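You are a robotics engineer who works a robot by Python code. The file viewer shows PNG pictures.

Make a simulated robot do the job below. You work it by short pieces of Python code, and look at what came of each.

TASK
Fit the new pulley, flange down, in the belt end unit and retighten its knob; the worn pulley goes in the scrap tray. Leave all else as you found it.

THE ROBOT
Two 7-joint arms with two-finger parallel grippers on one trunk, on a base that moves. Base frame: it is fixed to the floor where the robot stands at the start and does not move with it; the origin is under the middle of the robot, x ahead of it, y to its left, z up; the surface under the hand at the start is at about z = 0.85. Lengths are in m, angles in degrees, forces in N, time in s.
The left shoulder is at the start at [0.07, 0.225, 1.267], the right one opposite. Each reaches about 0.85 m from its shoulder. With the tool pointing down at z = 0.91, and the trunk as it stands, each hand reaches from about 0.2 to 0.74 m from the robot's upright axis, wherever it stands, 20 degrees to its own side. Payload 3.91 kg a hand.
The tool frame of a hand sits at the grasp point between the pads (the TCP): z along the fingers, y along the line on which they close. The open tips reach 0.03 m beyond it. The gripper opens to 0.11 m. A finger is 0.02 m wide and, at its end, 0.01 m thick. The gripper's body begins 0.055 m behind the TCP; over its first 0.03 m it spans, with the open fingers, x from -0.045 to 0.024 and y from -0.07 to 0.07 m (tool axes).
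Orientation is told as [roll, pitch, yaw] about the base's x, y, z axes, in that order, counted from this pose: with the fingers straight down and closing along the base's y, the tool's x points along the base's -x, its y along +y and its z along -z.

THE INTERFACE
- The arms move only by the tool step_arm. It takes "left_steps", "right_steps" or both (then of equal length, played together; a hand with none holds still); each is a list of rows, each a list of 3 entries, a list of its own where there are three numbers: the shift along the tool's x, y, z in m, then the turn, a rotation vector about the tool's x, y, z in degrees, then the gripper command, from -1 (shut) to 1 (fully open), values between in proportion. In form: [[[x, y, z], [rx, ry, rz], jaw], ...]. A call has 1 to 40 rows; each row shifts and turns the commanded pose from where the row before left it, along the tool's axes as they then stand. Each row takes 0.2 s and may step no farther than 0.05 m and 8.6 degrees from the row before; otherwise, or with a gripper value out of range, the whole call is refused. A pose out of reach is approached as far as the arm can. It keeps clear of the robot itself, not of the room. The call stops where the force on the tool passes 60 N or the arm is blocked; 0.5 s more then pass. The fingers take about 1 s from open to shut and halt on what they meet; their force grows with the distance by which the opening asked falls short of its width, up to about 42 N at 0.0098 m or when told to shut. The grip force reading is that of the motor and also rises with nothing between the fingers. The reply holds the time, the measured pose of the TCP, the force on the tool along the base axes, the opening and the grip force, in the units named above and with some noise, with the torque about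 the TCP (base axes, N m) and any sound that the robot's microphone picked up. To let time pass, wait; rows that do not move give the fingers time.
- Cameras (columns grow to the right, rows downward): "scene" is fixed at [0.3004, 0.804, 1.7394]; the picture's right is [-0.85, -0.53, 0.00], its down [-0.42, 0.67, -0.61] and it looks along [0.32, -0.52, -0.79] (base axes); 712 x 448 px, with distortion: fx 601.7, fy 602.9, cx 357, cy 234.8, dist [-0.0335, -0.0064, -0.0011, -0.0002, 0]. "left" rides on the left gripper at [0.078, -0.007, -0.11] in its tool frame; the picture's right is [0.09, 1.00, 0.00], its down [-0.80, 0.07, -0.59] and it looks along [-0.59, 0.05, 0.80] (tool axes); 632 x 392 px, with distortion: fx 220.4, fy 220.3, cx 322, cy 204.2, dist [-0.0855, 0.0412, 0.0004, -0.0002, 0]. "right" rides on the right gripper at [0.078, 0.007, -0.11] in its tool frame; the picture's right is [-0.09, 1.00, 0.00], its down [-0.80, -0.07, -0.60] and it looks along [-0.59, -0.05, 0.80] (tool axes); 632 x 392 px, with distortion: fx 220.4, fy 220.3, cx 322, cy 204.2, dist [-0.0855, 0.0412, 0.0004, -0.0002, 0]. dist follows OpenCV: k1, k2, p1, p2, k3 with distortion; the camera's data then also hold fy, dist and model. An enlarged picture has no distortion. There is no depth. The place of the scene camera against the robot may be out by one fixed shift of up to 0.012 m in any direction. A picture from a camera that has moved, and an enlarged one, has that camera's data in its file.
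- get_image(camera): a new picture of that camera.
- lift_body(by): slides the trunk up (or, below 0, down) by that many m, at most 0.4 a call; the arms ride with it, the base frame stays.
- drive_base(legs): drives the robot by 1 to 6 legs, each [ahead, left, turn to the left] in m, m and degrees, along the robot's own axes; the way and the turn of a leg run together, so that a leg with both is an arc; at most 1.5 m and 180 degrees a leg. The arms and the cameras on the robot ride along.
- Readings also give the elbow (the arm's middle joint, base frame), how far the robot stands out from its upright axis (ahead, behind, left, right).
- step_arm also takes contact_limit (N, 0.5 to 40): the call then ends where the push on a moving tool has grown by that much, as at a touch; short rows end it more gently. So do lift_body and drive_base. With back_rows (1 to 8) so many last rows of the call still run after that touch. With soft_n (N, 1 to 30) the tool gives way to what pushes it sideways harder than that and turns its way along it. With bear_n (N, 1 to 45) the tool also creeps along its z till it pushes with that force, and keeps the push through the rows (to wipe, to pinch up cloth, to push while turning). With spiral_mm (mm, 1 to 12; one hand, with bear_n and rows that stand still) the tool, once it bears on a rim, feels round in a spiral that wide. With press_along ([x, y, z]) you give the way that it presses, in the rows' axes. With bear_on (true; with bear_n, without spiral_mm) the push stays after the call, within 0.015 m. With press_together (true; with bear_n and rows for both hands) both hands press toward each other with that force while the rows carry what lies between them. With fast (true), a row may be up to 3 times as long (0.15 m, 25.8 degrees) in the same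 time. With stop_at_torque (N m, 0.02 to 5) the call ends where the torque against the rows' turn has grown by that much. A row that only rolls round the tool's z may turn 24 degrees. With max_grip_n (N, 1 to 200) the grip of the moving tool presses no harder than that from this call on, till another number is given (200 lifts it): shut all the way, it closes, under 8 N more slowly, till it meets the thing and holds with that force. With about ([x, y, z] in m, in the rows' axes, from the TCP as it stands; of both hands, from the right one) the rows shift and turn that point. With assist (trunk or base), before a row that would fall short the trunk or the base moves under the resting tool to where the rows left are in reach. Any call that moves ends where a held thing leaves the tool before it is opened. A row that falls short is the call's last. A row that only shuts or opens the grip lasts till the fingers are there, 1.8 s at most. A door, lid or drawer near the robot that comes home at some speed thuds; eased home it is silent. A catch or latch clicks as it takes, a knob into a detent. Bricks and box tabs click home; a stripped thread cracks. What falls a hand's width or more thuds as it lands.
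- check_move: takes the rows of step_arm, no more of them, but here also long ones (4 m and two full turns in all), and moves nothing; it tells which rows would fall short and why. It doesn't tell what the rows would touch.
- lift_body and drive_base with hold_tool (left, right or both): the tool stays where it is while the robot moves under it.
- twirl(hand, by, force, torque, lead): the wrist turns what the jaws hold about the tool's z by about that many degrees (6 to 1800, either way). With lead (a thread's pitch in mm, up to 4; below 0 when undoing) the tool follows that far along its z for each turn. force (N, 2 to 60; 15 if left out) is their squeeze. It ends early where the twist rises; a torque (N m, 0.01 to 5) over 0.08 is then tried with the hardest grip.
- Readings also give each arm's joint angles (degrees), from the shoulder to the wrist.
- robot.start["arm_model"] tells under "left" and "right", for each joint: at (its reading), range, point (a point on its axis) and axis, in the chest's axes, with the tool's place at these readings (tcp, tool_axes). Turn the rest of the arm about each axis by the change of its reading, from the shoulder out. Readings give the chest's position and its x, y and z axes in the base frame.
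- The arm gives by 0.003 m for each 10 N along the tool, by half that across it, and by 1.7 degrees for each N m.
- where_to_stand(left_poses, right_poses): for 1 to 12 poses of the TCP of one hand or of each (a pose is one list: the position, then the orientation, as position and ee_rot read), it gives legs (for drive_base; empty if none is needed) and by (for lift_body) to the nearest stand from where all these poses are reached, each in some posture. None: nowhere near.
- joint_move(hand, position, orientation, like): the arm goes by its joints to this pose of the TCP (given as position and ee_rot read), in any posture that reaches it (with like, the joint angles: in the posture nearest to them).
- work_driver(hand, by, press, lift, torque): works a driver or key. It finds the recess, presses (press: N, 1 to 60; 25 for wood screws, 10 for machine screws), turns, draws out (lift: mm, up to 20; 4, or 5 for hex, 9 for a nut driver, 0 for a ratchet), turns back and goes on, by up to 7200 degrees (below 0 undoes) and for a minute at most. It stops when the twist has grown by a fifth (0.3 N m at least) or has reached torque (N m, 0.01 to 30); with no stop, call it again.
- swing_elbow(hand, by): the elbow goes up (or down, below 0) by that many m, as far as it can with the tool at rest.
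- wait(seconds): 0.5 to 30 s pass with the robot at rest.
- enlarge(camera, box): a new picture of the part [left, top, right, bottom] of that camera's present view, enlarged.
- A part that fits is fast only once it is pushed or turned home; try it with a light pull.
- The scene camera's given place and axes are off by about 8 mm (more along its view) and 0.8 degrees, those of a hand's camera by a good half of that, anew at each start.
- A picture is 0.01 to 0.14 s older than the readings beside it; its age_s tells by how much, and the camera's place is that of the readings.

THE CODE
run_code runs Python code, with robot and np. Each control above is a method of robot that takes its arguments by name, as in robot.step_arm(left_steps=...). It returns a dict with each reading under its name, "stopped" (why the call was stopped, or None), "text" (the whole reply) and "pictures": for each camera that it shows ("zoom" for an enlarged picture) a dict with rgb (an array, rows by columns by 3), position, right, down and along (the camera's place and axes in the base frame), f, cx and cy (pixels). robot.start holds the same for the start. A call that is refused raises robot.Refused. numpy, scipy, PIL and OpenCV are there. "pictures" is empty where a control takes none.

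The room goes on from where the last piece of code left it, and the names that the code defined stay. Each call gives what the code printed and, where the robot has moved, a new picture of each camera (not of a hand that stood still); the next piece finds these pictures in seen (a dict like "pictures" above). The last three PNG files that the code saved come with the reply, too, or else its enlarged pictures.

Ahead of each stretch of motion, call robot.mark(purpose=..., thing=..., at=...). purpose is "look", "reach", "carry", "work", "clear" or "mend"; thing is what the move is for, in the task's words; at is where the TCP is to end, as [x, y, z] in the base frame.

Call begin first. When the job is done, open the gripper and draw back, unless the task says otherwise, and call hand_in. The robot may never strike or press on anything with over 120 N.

Request:
begin()

```text
The code runs in /workdir/runs/start0.
time_s: 0.0
left_position: [0.4647, 0.4326, 1.2663]
left_ee_rot: [-0.1, 0.0, 0.0]
left_contact_force: [0.3, -1.2, 0.0]
left_torque: [0.01, 0.02, 0.01]
left_grip_width: 0.1099
left_grasp_force: 0.1
left_joint angles: [-17.1, 146.4, 12.5, 81.8, -83.8, 54.3, 100.6]
left_elbow: [0.1628, 0.3878, 1.5014]
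right_position: [0.3068, -0.0276, 1.1875]
right_ee_rot: [-0.1, 0.0, -0.1]
right_contact_force: [0.3, -0.2, 0.1]
right_torque: [-0.02, 0.0, 0.02]
right_grip_width: 0.1098
right_grasp_force: 0.1
right_joint angles: [129.2, 22.8, -87.0, 123.7, -83.6, 39.9, -165.8]
right_elbow: [0.2914, -0.3205, 1.4512]
trunk travel left (down, up): [-0.762, 0.178]
robot x, y, heading: [0.0007, 0.0041, 0.0]
stands out: [0.51, 0.265, 0.502, 0.38]
chest position: [0.004, 0.0021, 1.2667]
chest axes: [[1.0, 0.0, -0.0035], [0.0, 1.0, -0.0013], [0.0035, 0.0013, 1.0]]
at 0 s; pictures: scene, right, left
```

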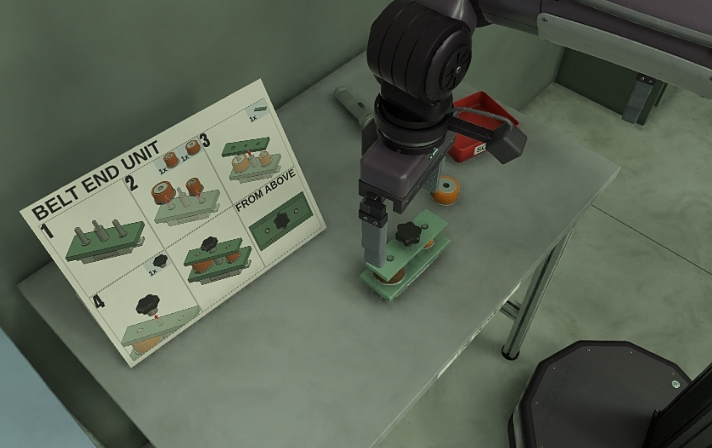

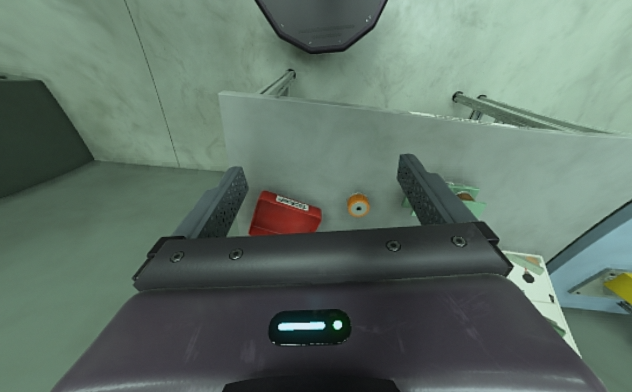

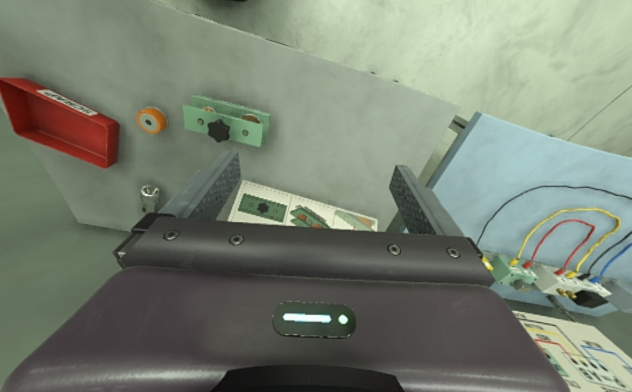

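```python
from PIL import Image
import cv2
def save(p,name):
    Image.fromarray(p['rgb']).save(name)
z1=robot.enlarge(camera='scene',box=[10,70,340,380]); save(z1['pictures']['zoom'],'a.png')
z2=robot.enlarge(camera='scene',box=[340,160,500,310]); save(z2['pictures']['zoom'],'b.png')
z3=robot.enlarge(camera='left',box=[120,80,290,170]); save(z3['pictures']['zoom'],'c.png')
print(z1['text'])
print({k:v for k,v in z1['pictures']['zoom'].items() if k!='rgb'}, z1['pictures']['zoom']['rgb'].shape)
print(robot.start.keys())
for c,p in robot.start['pictures'].items(): print(c,{k:v for k,v in p.items() if k!='rgb'})
print(robot.start['arm_model'])
```

```text
1.43 times; it has an f, cx and cy of its own
{'position': array([0.3004, 0.804 , 1.7394]), 'right': array([-0.8495, -0.5276,  0.    ]), 'down': array([-0.416 ,  0.6699, -0.615 ]), 'along': array([ 0.3245, -0.5224, -0.7885]), 'f': 860.4, 'cx': 541.2, 'cy': 238.1, 'age_s': 0.064} (449, 712, 3)
dict_keys(['stopped', 'text', 'time_s', 'left_position', 'left_ee_rot', 'left_contact_force', 'left_torque', 'left_grip_width', 'left_grasp_force', 'left_joint angles', 'left_elbow', 'right_position', 'right_ee_rot', 'right_contact_force', 'right_torque', 'right_grip_width', 'right_grasp_force', 'right_joint angles', 'right_elbow', 'trunk travel left (down, up)', 'robot x, y, heading', 'stands out', 'chest position', 'chest axes', 'pictures', 'arm_model'])
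scene {'position': array([0.3004, 0.804 , 1.7394]), 'right': array([-0.8495, -0.5276,  0.    ]), 'down': array([-0.416 ,  0.6699, -0.615 ]), 'along': array([ 0.3245, -0.5224, -0.7885]), 'f': 601.7, 'cx': 357.0, 'cy': 234.8, 'fy': 602.9, 'dist': array([-0.0335, -0.0064, -0.0011, -0.0002,  0.    ]), 'model': 'radial', 'age_s': 0.064}
right {'position': array([ 0.2291, -0.0203,  1.2986]), 'right': array([ 0.0876,  0.9962, -0.0028]), 'down': array([ 0.8021, -0.0689,  0.5931]), 'along': array([ 0.5907, -0.0542, -0.8051]), 'f': 220.4, 'cx': 322.0, 'cy': 204.2, 'fy': 220.3, 'dist': array([-0.0855,  0.0412,  0.0004, -0.0002,  0.    ]), 'model': 'radial', 'age_s': 0.093}
left {'position': array([0.3865, 0.4252, 1.3761]), 'right': array([-8.750e-02,  9.962e-01, -9.000e-04]), 'down': array([0.7994, 0.0707, 0.5967]), 'along': array([ 0.5944,  0.0515, -0.8025]), 'f': 220.4, 'cx': 322.0, 'cy': 204.2, 'fy': 220.3, 'dist': array([-0.0855,  0.0412,  0.0004, -0.0002,  0.    ]), 'model': 'radial', 'age_s': 0.098}
{'left': {'at': [-17.11, 146.38, 12.47, 81.76, -83.84, 54.26, 100.59], 'range': [[-66.0, 170.0], [-23.0, 147.0], [-147.0, 147.0], [2.0, 144.0], [-84.0, 84.0], [-115.0, 115.0], [-172.0, 172.0]], 'point': [[0.0656, 0.1534, 0.0006], [0.0656, 0.2234, 0.0007], [0.0874, 0.2731, 0.0725], [0.1577, 0.3856, 0.2365], [0.4429, 0.369, 0.2375], [0.4546, 0.4288, 0.1939], [0.4551, 0.4289, 0.1389]], 'axis': [[0.0, -1.0, -0.0013], [0.9568, 0.0004, -0.2909], [-0.2422, -0.5527, -0.7974], [0.0494, 0.8138, -0.579], [-0.1009, -0.5727, -0.8135], [-0.9826, 0.1853, -0.0086], [-0.0091, -0.0017, 1.0]], 'slides': [False, False, False, False, False, False, False], 'tcp': [0.4563, 0.4292, 0.0039], 'tool_axes': [[-1.0, 0.0015, -0.0091], [0.0015, 1.0, 0.0017], [0.0091, 0.0017, -1.0]]}, 'right': {'at': [129.17, 22.85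, -86.95, 123.71, -83.63, 39.87, -165.84], 'range': [[-66.0, 170.0], [-23.0, 147.0], [-147.0, 147.0], [2.0, 144.0], [-84.0, 84.0], [-115.0, 115.0], [-172.0, 172.0]], 'point': [[0.0656, -0.1566, 0.0002], [0.0656, -0.2266, 0.0001], [0.1297, -0.2616, 0.0527], [0.2847, -0.3249, 0.1811], [0.2499, -0.0416, 0.17], [0.2968, -0.0297, 0.1127], [0.2972, -0.0296, 0.0577]], 'axis': [[0.0, -1.0, -0.0013], [0.6343, 0.001, -0.7731], [0.7124, -0.3891, 0.584], [-0.6493, -0.05, 0.7589], [0.7403, 0.1868, 0.6458], [-0.2449, 0.9695, 0.0003], [0.0059, 0.0018, -1.0]], 'slides': [False, False, False, False, False, False, False], 'tcp': [0.298, -0.0294, -0.0773], 'tool_axes': [[-1.0, -0.0003, -0.0059], [-0.0003, 1.0, 0.0018], [0.0059, 0.0018, -1.0]]}}
at 0 s; pictures: a.png, b.png, c.png
```

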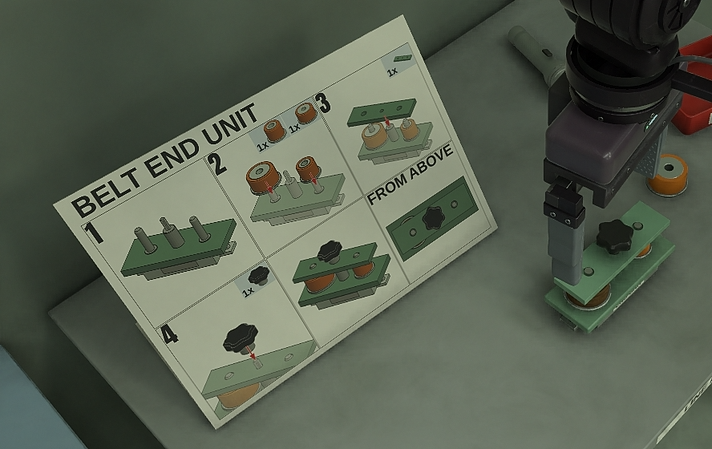

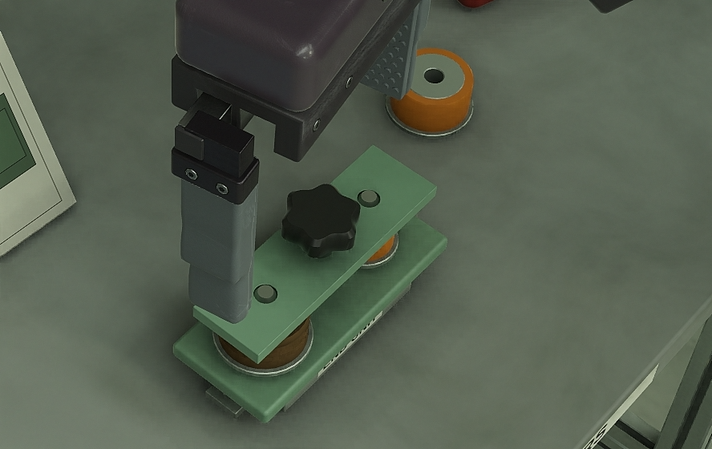

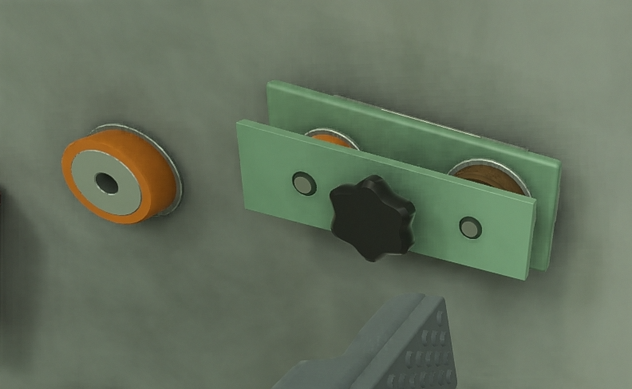

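```python
def zoom(cam,box,name=None):
    z=robot.enlarge(camera=cam,box=box); p=z['pictures']['zoom']
    if name: save(p,name)
    return p
zoom('scene',[50,195,165,275],'a.png')
zoom('scene',[130,130,290,235],'b.png')
zoom('scene',[100,220,270,350],'c.png')
```

```text
at 0 s; pictures: a.png, b.png, c.png
```

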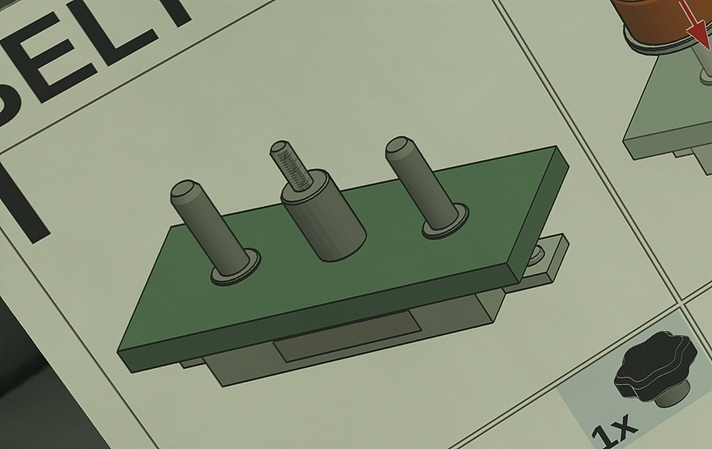

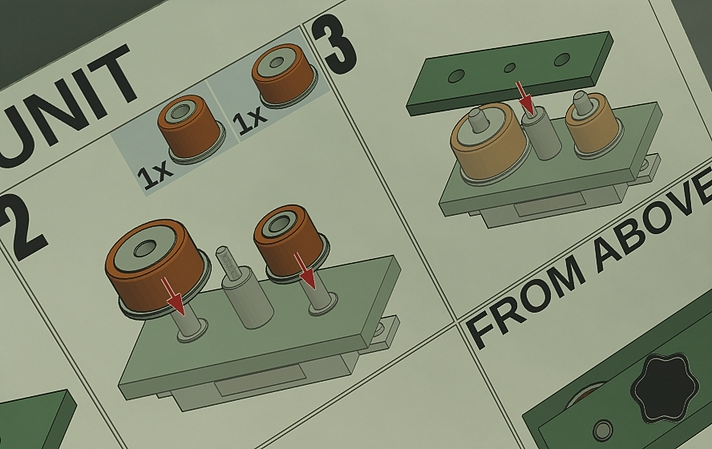

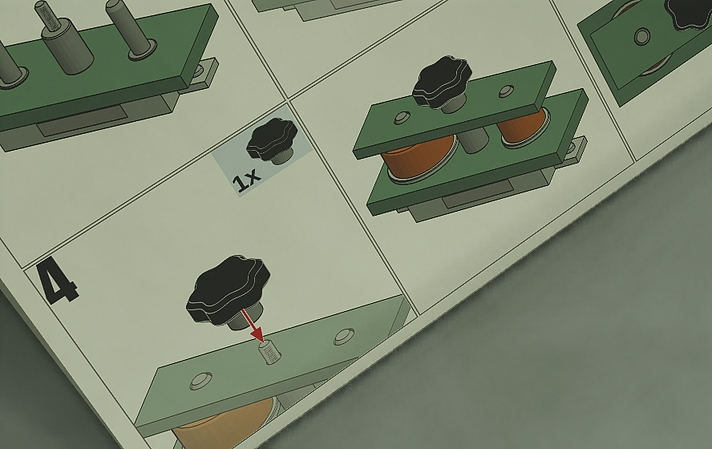

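```python
S1=zoom('scene',[350,200,470,305],'a.png')
L1=zoom('left',[175,85,280,155],'b.png')
R1=zoom('right',[320,175,425,240],'c.png')
```

```text
at 0 s; pictures: a.png, b.png, c.png
```

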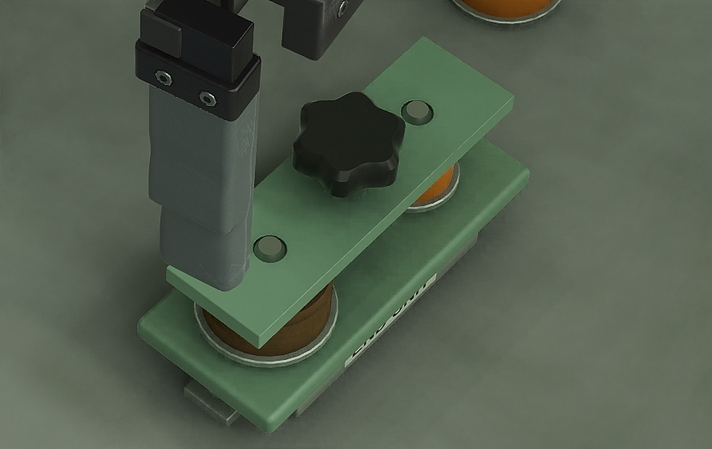

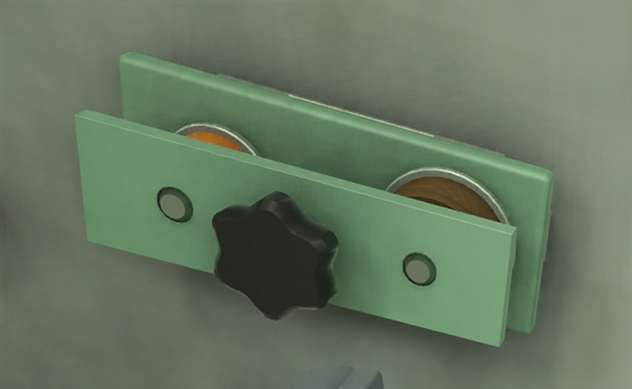

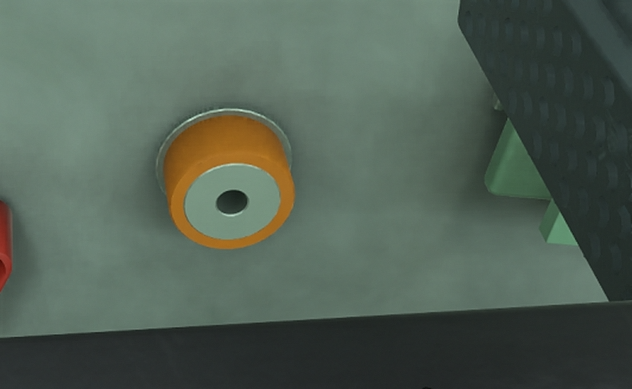

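```python
def ray(p,u,v):
    fy=p.get('fy',p['f'])
    if 'dist' in p and p['dist'] is not None:
        K=np.array([[p['f'],0,p['cx']],[0,fy,p['cy']],[0,0,1]])
        x,y=cv2.undistortPoints(np.array([[[u,v]]],float),K,np.array(p['dist'],float))[0,0]
    else:
        x=(u-p['cx'])/p['f']; y=(v-p['cy'])/fy
    d=np.array(p['along'])+x*np.array(p['right'])+y*np.array(p['down'])
    return np.array(p['position'],float), d/np.linalg.norm(d)
def tri(*obs):
    A=np.zeros((3,3)); b=np.zeros(3); rs=[]
    for p,u,v in obs:
        o,d=ray(p,u,v); M=np.eye(3)-np.outer(d,d); A+=M; b+=M@o; rs.append((o,d))
    X=np.linalg.solve(A,b)
    return X.round(4),[round(float(np.linalg.norm(np.cross(X-o,d))),4) for o,d in rs]
def onz(p,u,v,z):
    o,d=ray(p,u,v); return (o+d*(z-o[2])/d[2])
def proj(p,X):
    X=np.array(X)-p['position']; z=X@p['along']; x=X@p['right']/z; y=X@p['down']/z
    if 'dist' in p:
        k1,k2,p1,p2,k3=p['dist']; r2=x*x+y*y; s=1+k1*r2+k2*r2*r2
        x,y=x*s+2*p1*x*y+p2*(r2+2*x*x), y*s+p1*(r2+2*y*y)+2*p2*x*y
    return np.array([p['cx']+p['f']*x,p['cy']+p.get('fy',p['f'])*y])
print('pin small',tri((S1,417,110),(L1,174,206)))
print('pin big',tri((S1,269,246),(L1,419,271)))
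print('knob',tri((S1,348,131),(L1,273,264)))
print('plate c1',tri((S1,514,96),(L1,76,114)))
print('plate c2',tri((S1,423,37),(L1,87,240)))
print('plate c3',tri((S1,258,336),(L1,514,231)))
print('plate c4',tri((S1,167,269),(L1,500,346)))
print('base',tri((S1,529,171),(L1,121,57)),tri((S1,270,421),(L1,552,174)),tri((S1,138,323),(L1,533,333)))
S2=zoom('scene',[400,150,500,215],'a.png')
L2=zoom('left',[100,85,205,150],'b.png')
S3=zoom('scene',[400,70,560,190],'c.png')
```

```text
pin small (array([0.5419, 0.1835, 0.919 ]), [0.0063, 0.0063])
pin big (array([0.5588, 0.2755, 0.92  ]), [0.0063, 0.0063])
knob (array([0.5506, 0.2304, 0.9491]), [0.0065, 0.0065])
plate c1 (array([0.5087, 0.1625, 0.9289]), [0.0064, 0.0064])
plate c2 (array([0.5636, 0.1356, 0.9033]), [0.006, 0.006])
plate c3 (array([0.5395, 0.3157, 0.923 ]), [0.0071, 0.0071])
plate c4 (array([0.5889, 0.304 , 0.9161]), [0.0059, 0.0059])
base (array([0.4957, 0.1648, 0.8918]), [0.0061, 0.0061]) (array([0.5269, 0.3245, 0.8857]), [0.0071, 0.0071]) (array([0.5981, 0.3095, 0.8779]), [0.0063, 0.0063])
at 0 s; pictures: a.png, b.png, c.png
```

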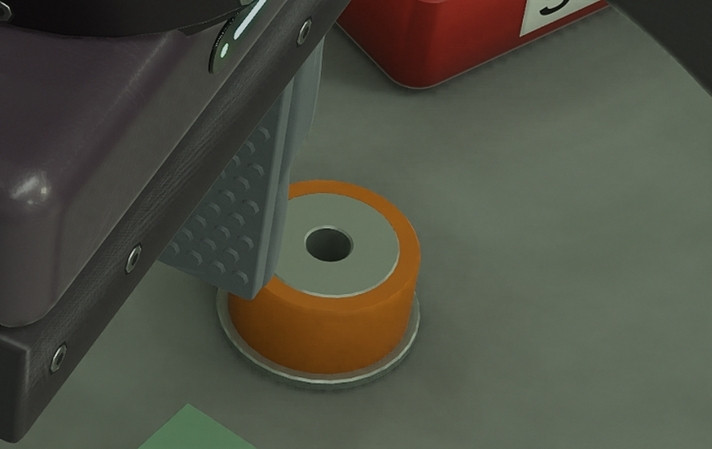

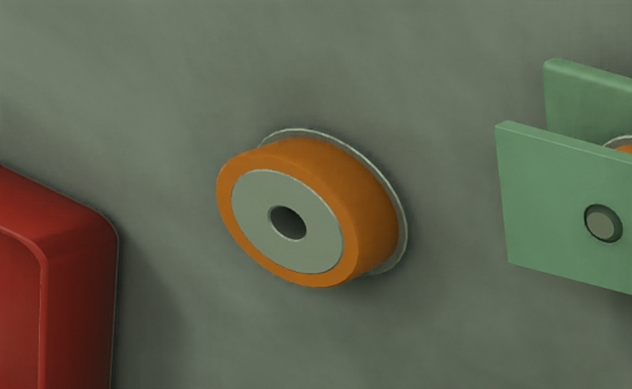

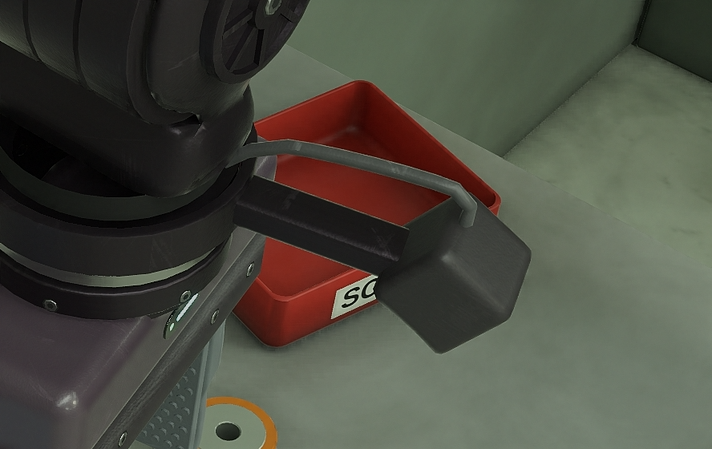

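```python
print('LR',tri((L2,287,222),(R1,232,202)))
print('SR',tri((S2,329,244),(R1,232,202)))
print('SL',tri((S2,329,244),(L2,287,222)))
for z in (0.91,0.92,0.93):
    print(z)
    for nm,p,pts in (('S',S1,[(514,96),(423,37),(167,269),(258,336),(417,110),(269,246)]),('L',L1,[(76,114),(87,240),(500,346),(514,231),(174,206),(419,271)])):
        P=np.array([onz(p,*q,z) for q in pts]); print(nm,P[:,:2].round(4).tolist())
        print('  ',[np.linalg.norm(P[i]-P[(i+1)%4]).round(4) for i in range(4)],np.linalg.norm(P[4]-P[5]).round(4), np.degrees(np.arctan2(*(P[5]-P[4])[[1,0]])).round(1))
R2=zoom('right',[400,165,505,230],'a.png')
R3=zoom('right',[230,170,345,245],'b.png')
L3=zoom('left',[0,50,260,240],'c.png')
```

```text
LR (array([0.5598, 0.0398, 0.8761]), [0.0008, 0.0008])
SR (array([0.5687, 0.0386, 0.8734]), [0.005, 0.005])
SL (array([0.5764, 0.0123, 0.8442]), [0.0062, 0.0062])
0.91
S [[0.5204, 0.1465], [0.5676, 0.1379], [0.5971, 0.2977], [0.5507, 0.3062], [0.5511, 0.1744], [0.5685, 0.2668]]
   [np.float64(0.048), np.float64(0.1625), np.float64(0.0472), np.float64(0.1626)] 0.094 79.3
L [[0.507, 0.1521], [0.5548, 0.1424], [0.5851, 0.3041], [0.5362, 0.3135], [0.5382, 0.1805], [0.5558, 0.2737]]
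   [np.float64(0.0489), np.float64(0.1645), np.float64(0.0498), np.float64(0.1641)] 0.0949 79.3
0.92
S [[0.5177, 0.1544], [0.5643, 0.1459], [0.5936, 0.3038], [0.5477, 0.3122], [0.5481, 0.182], [0.5653, 0.2733]]
   [np.float64(0.0474), np.float64(0.1606), np.float64(0.0466), np.float64(0.1606)] 0.0929 79.3
L [[0.5044, 0.1579], [0.5512, 0.1484], [0.5809, 0.3067], [0.533, 0.3159], [0.535, 0.1857], [0.5522, 0.277]]
   [np.float64(0.0478), np.float64(0.161), np.float64(0.0488), np.float64(0.1606)] 0.0928 79.3
0.93
S [[0.5151, 0.1624], [0.5611, 0.154], [0.59, 0.3099], [0.5447, 0.3183], [0.5451, 0.1896], [0.5621, 0.2798]]
   [np.float64(0.0468), np.float64(0.1586), np.float64(0.046), np.float64(0.1587)] 0.0918 79.3
L [[0.5018, 0.1638], [0.5476, 0.1545], [0.5766, 0.3093], [0.5298, 0.3183], [0.5317, 0.191], [0.5485, 0.2802]]
   [np.float64(0.0468), np.float64(0.1575), np.float64(0.0477), np.float64(0.157)] 0.0908 79.3
at 0 s; pictures: a.png, b.png, c.png
```

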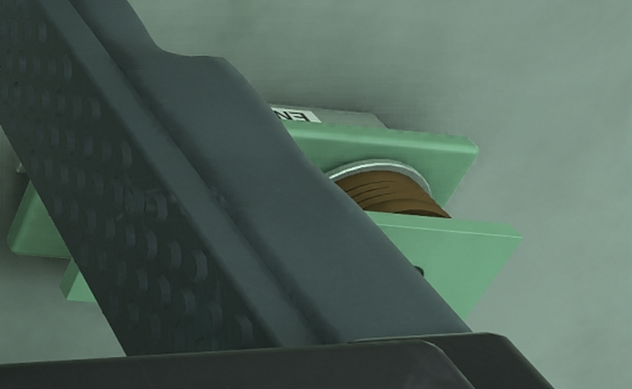

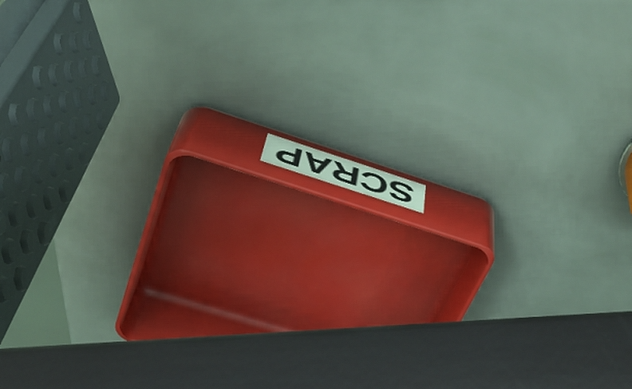

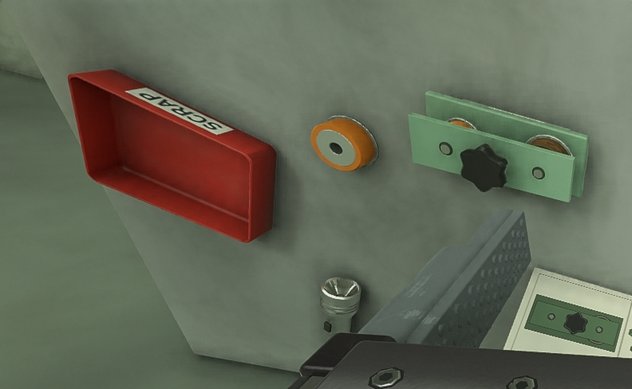

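```python
print('c3',tri((R2,522,237),(L1,516,227)))
print('c2',tri((R2,66,299),(L1,87,240)))
print('base c3',tri((R2,478,149),(L1,552,174)))
print('tray',tri((R3,172,150),(L3,68,74)),tri((R3,491,252),(L3,250,152)),tri((R3,117,334),(L3,87,175)))
for q in [(68,74),(250,152),(250,240),(87,175)]: print(onz(L3,*q,0.888).round(3))
print('torch',onz(L3,340,295,0.87).round(3))
P=robot.start['pictures']
print('table',[onz(P['scene'],*q,0.85).round(3) for q in [(620,168),(375,445),(17,285),(150,445),(365,52)]])
print('sheet',[onz(P['scene'],*q,0.85).round(3) for q in [(132,366),(326,229)]])
print('table R',[onz(P['right'],*q,0.85).round(3) for q in [(219,93),(500,123)]])
# pulley dims
c=onz(R1,232,202,0.876)
for q in [(169,205),(296,198),(185,203),(280,200),(216,202),(248,202)]: print(np.linalg.norm(onz(R1,*q,0.876)-c).round(4))
for z in (0.85,0.853):
  print(np.linalg.norm(onz(R1,156,170,z)-onz(R1,292,160,z)), (onz(R1,156,170,z)+onz(R1,292,160,z))/2)
# knob
for z in (0.945,0.95):
  K=np.array([onz(L1,*q,z) for q in [(272,206),(326,241),(326,297),(277,319),(219,282),(218,226)]]); m=K.mean(0)
  print(m,np.linalg.norm(K-m,axis=1).round(4),np.degrees(np.arctan2(K[:,1]-m[1],K[:,0]-m[0])).round(0))
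zoom('left',[200,112,238,148],'a.png')
S4=zoom('scene',[385,215,435,255],'b.png')
zoom('scene',[240,185,325,260],'c.png')
```

```text
c3 (array([0.5334, 0.3161, 0.923 ]), [0.003, 0.003])
c2 (array([0.5509, 0.15  , 0.9237]), [0.0011, 0.0011])
base c3 (array([0.5238, 0.3223, 0.8785]), [0.0024, 0.0024])
tray (array([ 0.5051, -0.1918,  0.8843]), [0.0001, 0.0001]) (array([ 0.5721, -0.0525,  0.8849]), [0.0038, 0.0038]) (array([ 0.6123, -0.2477,  0.8859]), [0.0012, 0.0012])
[ 0.504 -0.187  0.888]
[ 0.567 -0.046  0.888]
[ 0.679 -0.101  0.888]
[ 0.61  -0.243  0.888]
torch [ 0.768 -0.039  0.87 ]
table [array([ 0.296, -0.22 ,  0.85 ]), array([0.436, 0.535, 0.85 ]), array([1.12, 0.63, 0.85]), array([0.719, 0.713, 0.85 ]), array([ 0.95, -0.28,  0.85])]
sheet [array([0.833, 0.634, 0.85 ]), array([0.723, 0.234, 0.85 ])]
table R [array([ 0.281, -0.222,  0.85 ]), array([0.383, 0.332, 0.85 ])]
0.0259
0.0261
0.0193
0.0196
0.0066
0.0066
0.05787709126208861 [0.56080583 0.03956305 0.85      ]
0.05749003982698771 [0.55858756 0.03916272 0.853     ]
[0.54471129 0.2308535  0.945     ] [0.0214 0.0234 0.021  0.0223 0.0238 0.0213] [ 170.  115.   57.   -7.  -67. -124.]
[0.54287632 0.23310757 0.95      ] [0.0211 0.0231 0.0208 0.022  0.0236 0.021 ] [ 170.  115.   57.   -7.  -67. -124.]
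at 0 s; pictures: a.png, b.png, c.png
```

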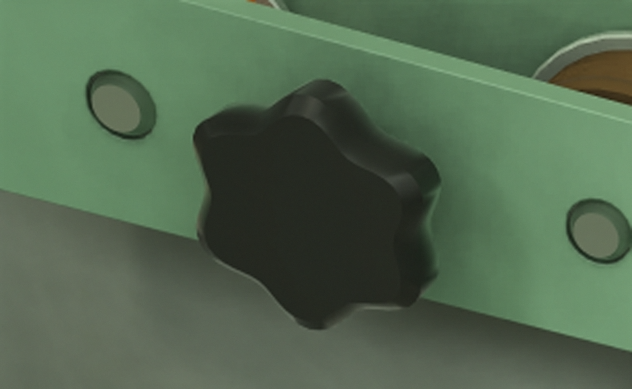

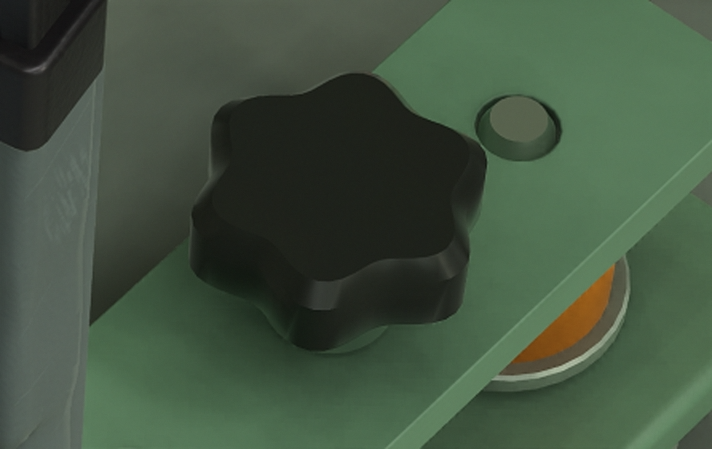

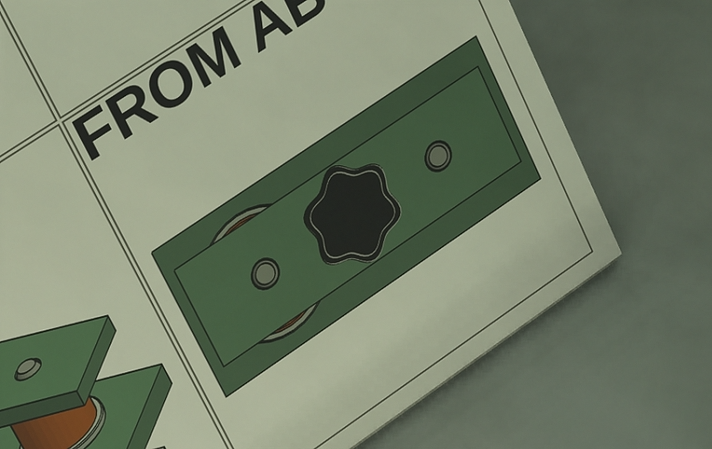

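```python
from scipy.spatial.transform import Rotation as Rot, Slerp
R0=np.diag([-1.,1,-1])
def Rof(rpy): return Rot.from_euler('xyz',rpy,degrees=True).as_matrix()@R0
last=robot.start
def pose(h,r=None):
    r=r or last
    return np.array(r[h+'_position'],float),Rof(r[h+'_ee_rot'])
def row(p0,Ra,p1,Rb,j):
    return [(Ra.T@(np.array(p1)-p0)).tolist(),Rot.from_matrix(Ra.T@Rb).as_rotvec(degrees=True).tolist(),float(j)]
for yaw in (79.3,-100.7):
    r=robot.where_to_stand(left_poses=[[0.545,0.231,0.96,0,0,0],[0.545,0.231,1.03,0,0,0]],right_poses=[[0.553,0.277,0.92,0,0,yaw],[0.553,0.277,1.0,0,0,yaw],[0.56,0.04,0.886,0,0,yaw],[0.59,-0.145,0.89,0,0,yaw]])
    print(yaw,r['text'])
    p,R=pose('right')
    print(robot.check_move(right_steps=[row(p,R,[0.553,0.277-0.17,0.93],Rof([0,0,yaw]),1)])['text'])
p,R=pose('left')
print(robot.check_move(left_steps=[row(p,R,[0.545,0.231-0.17,0.96],Rof([0,0,0]),1)])['text'])
print(robot.check_move(left_steps=[row(p,R,[0.545,0.231,0.96],Rof([0,0,0]),1)])['text'])
```

```text
79.3 legs: [[0.075, 0.225, 0.0]]
by: 0.0
right hand would fall short: row 1 (row 1: joint 3, 7 at its end (1 is at the shoulder); short by 0.237 m and 50.0 degrees; no clear posture reaches the last pose from here; it does with the base 0.071 m ahead and 0.071 to the left; it does with the tool turned by [12.0, 8.0, 0.0] degrees about the base axes; with assist the robot looks for a place from which the rows are in reach)
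-100.7 legs: [[0.075, 0.225, 0.0]]
by: 0.0
right hand would fall short: row 1 (row 1: the arm would meet the robot's body; short by 0.014 m and 4.0 degrees; no clear posture reaches the last pose from here; it does with the base 0.1 m ahead and 0.0 to the left; it does with the tool turned by [12.0, 8.0, 0.0] degrees about the base axes; with assist the robot looks for a place from which the rows are in reach)
left hand would fall short: row 1 (row 1: joint 1, 2 at its end (1 is at the shoulder); short by 0.154 m and 0.0 degrees; another posture of the arm reaches the last pose; with assist the robot looks for a place from which the rows are in reach)
left hand would fall short: row 1 (row 1: joint 1, 2 at its end (1 is at the shoulder); short by 0.016 m and 0.0 degrees; another posture of the arm reaches the last pose; with assist the robot looks for a place from which the rows are in reach)
at 0 s; pictures: scene
```

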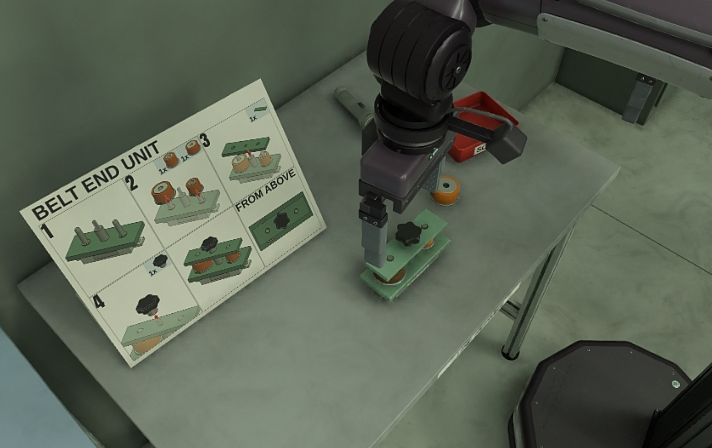

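```python
from scipy.optimize import least_squares
AM=robot.start['arm_model']
def fk(h,q,pts=False):
    m=AM[h]; Rr=np.eye(3); t=np.zeros(3); P=[]
    for i in range(7):
        a=np.array(m['axis'][i]); a=a/np.linalg.norm(a); c=np.array(m['point'][i])
        P.append(Rr@c+t)
        th=np.radians(q[i]-m['at'][i]); K=np.array([[0,-a[2],a[1]],[a[2],0,-a[0]],[-a[1],a[0],0]])
        Ri=np.eye(3)+np.sin(th)*K+(1-np.cos(th))*K@K
        t=Rr@(c-Ri@c)+t; Rr=Rr@Ri
    p=Rr@np.array(m['tcp'])+t; R=Rr@np.array(m['tool_axes']).T
    return (p,R,P) if pts else (p,R)
def ik(h,p,R,chest,q0=None,n=6,seed=0):
    rg=np.array(AM[h]['range']); mid=rg.mean(1); hw=(rg[:,1]-rg[:,0])/2
    pt=np.array(p)-chest
    def f(q):
        a,b=fk(h,q)
        return np.r_[(a-pt)*300,Rot.from_matrix(b@R.T).as_rotvec()*60,((q-mid)/hw)**3*0.5]
    rs=np.random.RandomState(seed); out=[]
    for k in range(1 if q0 is not None else n):
        s=np.clip(q0,rg[:,0]+.1,rg[:,1]-.1) if q0 is not None else mid+hw*rs.uniform(-.8,.8,7)
        r=least_squares(f,s,bounds=(rg[:,0],rg[:,1]),max_nfev=80,x_scale=50)
        e=np.linalg.norm(r.fun[:6])
        out.append((round(r.cost,3),round(e,2),r.x.round(0).tolist(),(fk(h,r.x,True)[2][3]+chest).round(2).tolist()))
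    out.sort(); return out
import time; t=time.time()
for chest in ([0.054,0.202,1.267],[0.054,0.202,1.17]):
    chest=np.array(chest); print(chest)
    for h,p,yaw in (('left',[0.545,0.231,0.96],0),('left',[0.545,0.231,0.96],-60),('right',[0.553,0.277,0.92],79),('right',[0.553,0.277,1.02],79),('right',[0.59,-0.145,0.89],79),('right',[0.56,0.04,0.886],79)):
        o=ik(h,p,Rof([0,0,yaw]),chest,n=3); print(h,p,yaw,o[0])
print(time.time()-t)
```

```text
[0.054 0.202 1.267]
left [0.545, 0.231, 0.96] 0 (np.float64(449.684), np.float64(29.97), [73.0, -12.0, -147.0, 2.0, 84.0, 115.0, -83.0], [0.39, 0.35, 1.17])
left [0.545, 0.231, 0.96] -60 (np.float64(0.075), np.float64(0.0), [105.0, 10.0, -119.0, 86.0, -64.0, 16.0, 106.0], [0.41, 0.46, 1.33])
right [0.553, 0.277, 0.92] 79 (np.float64(0.112), np.float64(0.01), [95.0, -10.0, -117.0, 62.0, -67.0, 17.0, 85.0], [0.41, 0.04, 1.28])
right [0.553, 0.277, 1.02] 79 (np.float64(0.112), np.float64(0.01), [112.0, -9.0, -120.0, 71.0, -65.0, 31.0, 92.0], [0.4, 0.04, 1.37])
right [0.59, -0.145, 0.89] 79 (np.float64(0.061), np.float64(0.0), [90.0, 47.0, -114.0, 74.0, -67.0, 7.0, 39.0], [0.34, -0.23, 1.26])
right [0.56, 0.04, 0.886] 79 (np.float64(0.059), np.float64(0.0), [92.0, 30.0, -117.0, 86.0, -65.0, 4.0, 68.0], [0.39, -0.16, 1.27])
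[0.054 0.202 1.17 ]
left [0.545, 0.231, 0.96] 0 (np.float64(416.858), np.float64(28.86), [97.0, -8.0, -147.0, 30.0, 84.0, 115.0, -73.0], [0.42, 0.37, 1.19])
left [0.545, 0.231, 0.96] -60 (np.float64(0.084), np.float64(0.0), [120.0, 10.0, -121.0, 90.0, -64.0, 30.0, 109.0], [0.38, 0.46, 1.31])
right [0.553, 0.277, 0.92] 79 (np.float64(0.112), np.float64(0.01), [111.0, -9.0, -120.0, 70.0, -65.0, 31.0, 92.0], [0.4, 0.04, 1.27])
right [0.553, 0.277, 1.02] 79 (np.float64(0.124), np.float64(0.01), [126.0, -10.0, -122.0, 71.0, -64.0, 46.0, 93.0], [0.36, 0.05, 1.34])
right [0.59, -0.145, 0.89] 79 (np.float64(0.098), np.float64(0.0), [109.0, 47.0, -125.0, 81.0, -72.0, 16.0, 43.0], [0.33, -0.23, 1.23])
right [0.56, 0.04, 0.886] 79 (np.float64(0.076), np.float64(0.0), [110.0, 30.0, -123.0, 94.0, -66.0, 16.0, 73.0], [0.38, -0.16, 1.25])
1.8307816982269287
at 0 s; pictures: none, as the robot has not moved
```

```python
chest=np.array([0.064,0.192,1.267])
ql=np.array(robot.start['left_joint angles'])
for yaw in (-60,-95,-155):
  for z in (0.96,1.08):
    o=ik('left',[0.545,0.231,z],Rof([0,0,yaw]),chest,q0=[105,10,-119,86,-64,16,70]); print(yaw,z,o[0])
o=ik('left',[0.545,0.231,1.08],Rof([0,0,-95]),chest,q0=[105,10,-119,86,-64,16,70]); q1=np.array(o[0][2])
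for s in np.linspace(0,1,9):
    p,R,P_=fk('left',ql+(q1-ql)*s,True); print(s,(p+chest).round(2),R[:,2].round(2),(P_[3]+chest).round(2))
for p in ([0.553,0.277,0.92],[0.553,0.277,1.0],[0.545,0.231,0.945],[0.59,-0.145,0.89],[0.56,0.04,0.886],[0.43,0.16,0.88]):
    print(p,ik('right',p,Rof([0,0,-100.7]),chest,q0=[105,10,-119,86,-64,16,-90])[0])
```

```text
-60 0.96 (np.float64(0.073), np.float64(0.0), [105.0, 13.0, -119.0, 90.0, -64.0, 15.0, 107.0], [0.42, 0.46, 1.34])
-60 1.08 (np.float64(0.085), np.float64(0.0), [124.0, 12.0, -121.0, 94.0, -65.0, 32.0, 110.0], [0.38, 0.46, 1.43])
-95 0.96 (np.float64(0.067), np.float64(0.0), [106.0, 13.0, -120.0, 90.0, -64.0, 15.0, 72.0], [0.42, 0.46, 1.34])
-95 1.08 (np.float64(0.078), np.float64(0.0), [125.0, 12.0, -122.0, 94.0, -64.0, 32.0, 75.0], [0.38, 0.46, 1.43])
-155 0.96 (np.float64(0.066), np.float64(0.0), [106.0, 13.0, -120.0, 90.0, -63.0, 15.0, 12.0], [0.42, 0.46, 1.34])
-155 1.08 (np.float64(0.077), np.float64(0.0), [125.0, 12.0, -122.0, 94.0, -64.0, 32.0, 15.0], [0.38, 0.46, 1.43])
0.0 [0.52 0.62 1.27] [ 0.01  0.   -1.  ] [0.22 0.58 1.5 ]
0.125 [0.46 0.71 1.24] [ 0.15 -0.19 -0.97] [0.15 0.65 1.46]
0.25 [0.44 0.73 1.16] [ 0.24 -0.42 -0.88] [0.11 0.69 1.38]
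0.375 [0.47 0.66 1.08] [ 0.23 -0.63 -0.74] [0.13 0.71 1.29]
0.5 [0.52 0.54 1.04] [ 0.11 -0.77 -0.62] [0.19 0.71 1.24]
0.625 [0.55 0.4  1.05] [-0.08 -0.79 -0.61] [0.28 0.67 1.23]
0.75 [0.55 0.28 1.07] [-0.22 -0.64 -0.73] [0.35 0.62 1.27]
0.875 [0.53 0.23 1.07] [-0.2  -0.36 -0.91] [0.39 0.54 1.34]
1.0 [0.55 0.23 1.08] [ 0.01  0.   -1.  ] [0.38 0.46 1.43]
[0.553, 0.277, 0.92] (np.float64(0.116), np.float64(0.01), [95.0, -11.0, -118.0, 63.0, -66.0, 17.0, -93.0], [0.42, 0.04, 1.29])
[0.553, 0.277, 1.0] (np.float64(0.113), np.float64(0.01), [109.0, -10.0, -119.0, 71.0, -65.0, 28.0, -87.0], [0.41, 0.04, 1.35])
[0.545, 0.231, 0.945] (np.float64(0.084), np.float64(0.0), [102.0, -2.0, -119.0, 78.0, -64.0, 18.0, -89.0], [0.42, -0.01, 1.32])
[0.59, -0.145, 0.89] (np.float64(0.094), np.float64(0.0), [93.0, 47.0, -119.0, 78.0, -65.0, 8.0, -137.0], [0.35, -0.24, 1.27])
[0.56, 0.04, 0.886] (np.float64(0.067), np.float64(0.0), [94.0, 29.0, -118.0, 88.0, -64.0, 4.0, -110.0], [0.4, -0.16, 1.28])
[0.43, 0.16, 0.88] (np.float64(0.062), np.float64(0.0), [94.0, 14.0, -119.0, 107.0, -62.0, -4.0, -79.0], [0.42, -0.09, 1.28])
at 0 s; pictures: none, as the robot has not moved
```

```python
def show(r,h=None):
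    global last
    last=r
    print('stopped:',r['stopped'],'t',r.get('time_s'))
    for hh in ([h] if h else ['left','right']):
        print(hh,*[f"{k}={r.get(hh+'_'+k)}" for k in ('position','ee_rot','contact_force','torque','grip_width','grasp_force','joint angles')])
robot.mark(purpose='reach',thing='knob of the belt end unit',at=[0.545,0.231,0.96])
r=robot.drive_base(legs=[[0.06,0.19,0]]); print(r['text']); last=r
R4=zoom('right',[290,165,420,245],'a.png')
S5=zoom('scene',[350,200,470,305],'b.png')
if r['stopped'] is None:
    r=robot.joint_move(hand='left',position=[0.545,0.231,1.05],orientation=[0,0,-126],like=[120,12,-121,94,-64,28,44]); print(r['text']); last=r
```

```text
time_s: 2.2
left_position: [0.5243, 0.6271, 1.265]
left_ee_rot: [-0.2, 0.1, 0.1]
left_contact_force: [0.3, 0.0, -1.5]
left_torque: [0.0, -0.05, 0.0]
left_grip_width: 0.1099
left_grasp_force: 0.1
left_joint angles: [-17.2, 146.4, 12.3, 81.6, -83.9, 54.4, 100.4]
left_elbow: [0.2271, 0.5791, 1.5021]
right_position: [0.3674, 0.1674, 1.1878]
right_ee_rot: [-0.2, 0.1, 0.2]
right_contact_force: [-0.3, 0.0, -0.2]
right_torque: [0.02, -0.02, 0.02]
right_grip_width: 0.1098
right_grasp_force: 0.0
right_joint angles: [129.2, 22.7, -87.0, 123.5, -83.7, 40.0, -165.9]
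right_elbow: [0.3474, -0.1313, 1.4486]
trunk travel left (down, up): [-0.762, 0.178]
robot x, y, heading: [0.0581, 0.1884, 0.1]
stands out: [0.511, 0.265, 0.505, 0.376]
chest position: [0.0658, 0.1952, 1.2671]
chest axes: [[1.0, 0.0015, -0.0042], [-0.0015, 1.0, -0.0029], [0.0042, 0.0029, 1.0]]
time_s: 7.9
left_position: [0.5453, 0.2311, 1.0479]
left_ee_rot: [0.0, -0.4, -125.8]
left_contact_force: [0.3, 0.1, 0.0]
left_torque: [0.03, -0.02, -0.02]
left_grip_width: 0.1099
left_grasp_force: 0.1
left_joint angles: [119.0, 13.7, -118.8, 95.0, -66.1, 26.1, 43.7]
left_elbow: [0.3932, 0.4701, 1.4021]
right_position: [0.3657, 0.1642, 1.1868]
right_ee_rot: [-0.1, 0.1, 0.1]
right_contact_force: [0.8, -0.5, -0.2]
right_torque: [0.01, -0.02, -0.02]
right_grip_width: 0.1098
right_grasp_force: 0.1
right_joint angles: [129.2, 22.6, -86.9, 123.6, -83.6, 39.9, -165.7]
right_elbow: [0.3474, -0.1313, 1.4486]
trunk travel left (down, up): [-0.762, 0.178]
robot x, y, heading: [0.0581, 0.1883, 0.1]
stands out: [0.548, 0.265, 0.349, 0.38]
chest position: [0.0648, 0.191, 1.2681]
chest axes: [[1.0, 0.0012, -0.004], [-0.0012, 1.0, 0.0001], [0.004, -0.0001, 1.0]]
at 8 s; pictures: scene, right, left, a.png, b.png
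```

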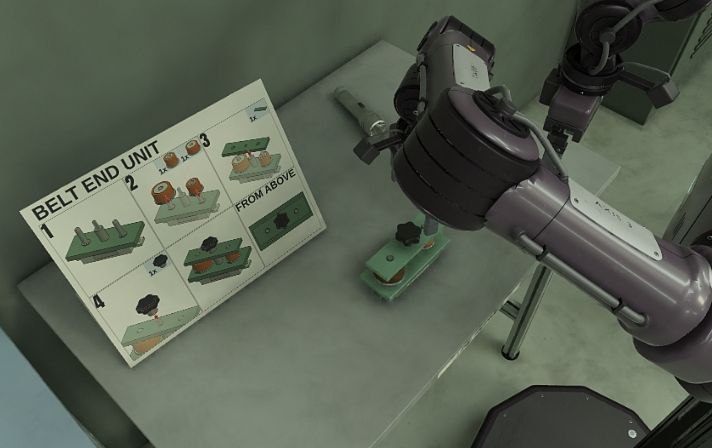

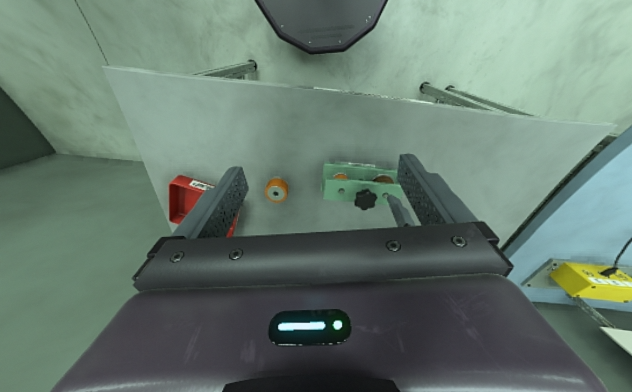

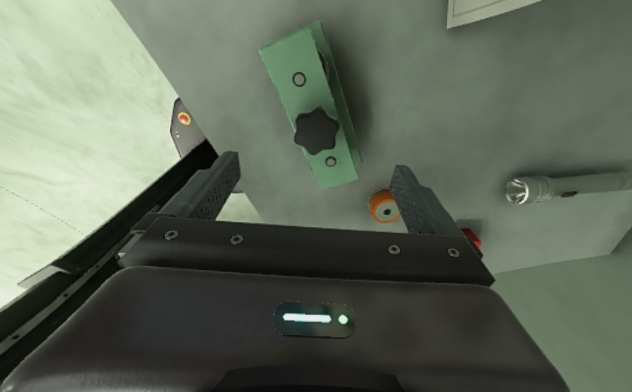

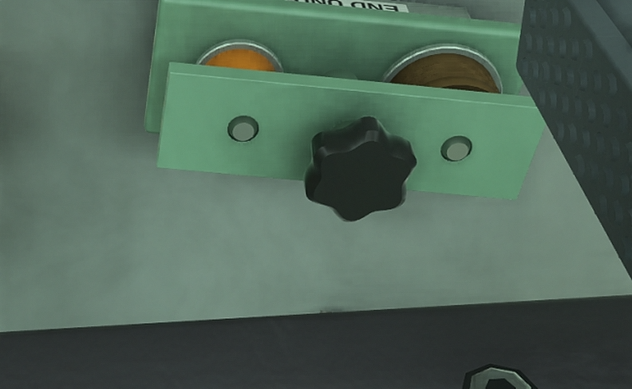

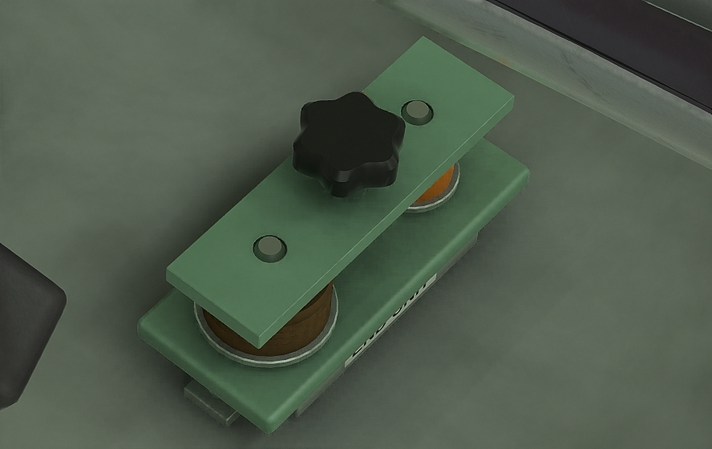

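```python
L5=zoom('left',[240,10,390,200],'a.png')
L6=zoom('left',[215,95,425,230],'b.png')
R5=zoom('right',[255,150,405,220],'c.png')
poseL5=pose('left'); poseR5=pose('right')
print({k:v for k,v in L6.items() if k!='rgb'})
```

```text
{'position': array([0.5854, 0.2985, 1.1604]), 'right': array([ 0.8573, -0.5148, -0.    ]), 'down': array([-0.4123, -0.6866,  0.5988]), 'along': array([-0.3083, -0.5134, -0.8009]), 'f': 615.3, 'cx': 321.6, 'cy': 315.7, 'age_s': 0.078}
at 8 s; pictures: a.png, b.png, c.png
```

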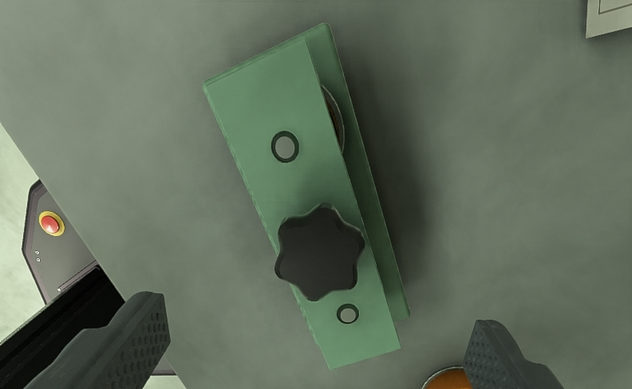

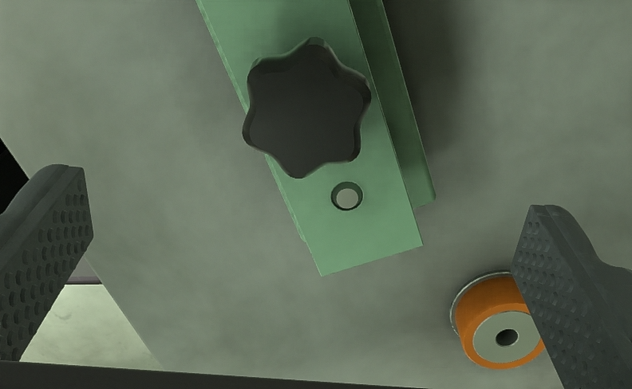

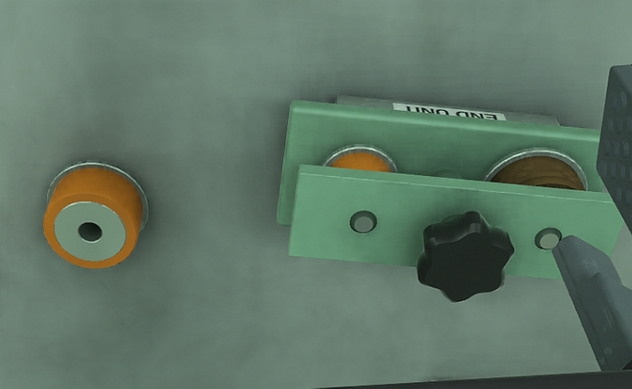

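```python
FL=zoom('left',[195,135,445,225],'a.png'); FR=zoom('right',[195,135,445,225],'b.png')
def camR(p): 
    M=np.array([p['right'],p['down'],p['along']]).T; u,s,v=np.linalg.svd(M); return u@v
def corr(p,c):
    M=camR(p); M2=M@Rot.from_rotvec(c[3:]).as_matrix()
    q=dict(p); q['position']=p['position']+M@c[:3]; q['right'],q['down'],q['along']=M2.T; return q
for h,F,ps in (('left',FL,poseL5),('right',FR,poseR5)):
    for sy in (-1,1):
        for sx in (1,-1):
            print(h,sx,sy,proj(F,ps[0]+ps[1]@[sx*0.01,sy*0.055,0.03]).round(1))
    print(ps[1].T@(F['position']-ps[0]), (ps[1].T@camR(F)).T.round(4))
```

```text
left 1 -1 [130.9 135.4]
left -1 -1 [139.  196.9]
left 1 1 [512.1 164.9]
left -1 1 [493.5 222.3]
[ 0.07733521 -0.00690249 -0.11304265] [[ 8.390e-02  9.965e-01 -6.000e-04]
 [-8.022e-01  6.720e-02 -5.932e-01]
 [-5.911e-01  5.030e-02  8.050e-01]]
right 1 -1 [129.8 166. ]
right -1 -1 [148.8 223.2]
right 1 1 [511.2 134.3]
right -1 1 [503.4 195.9]
[ 0.07748407  0.00723808 -0.11277774] [[-8.990e-02  9.960e-01 -1.000e-04]
 [-8.008e-01 -7.230e-02 -5.946e-01]
 [-5.922e-01 -5.340e-02  8.041e-01]]
at 8 s; pictures: a.png, b.png
```

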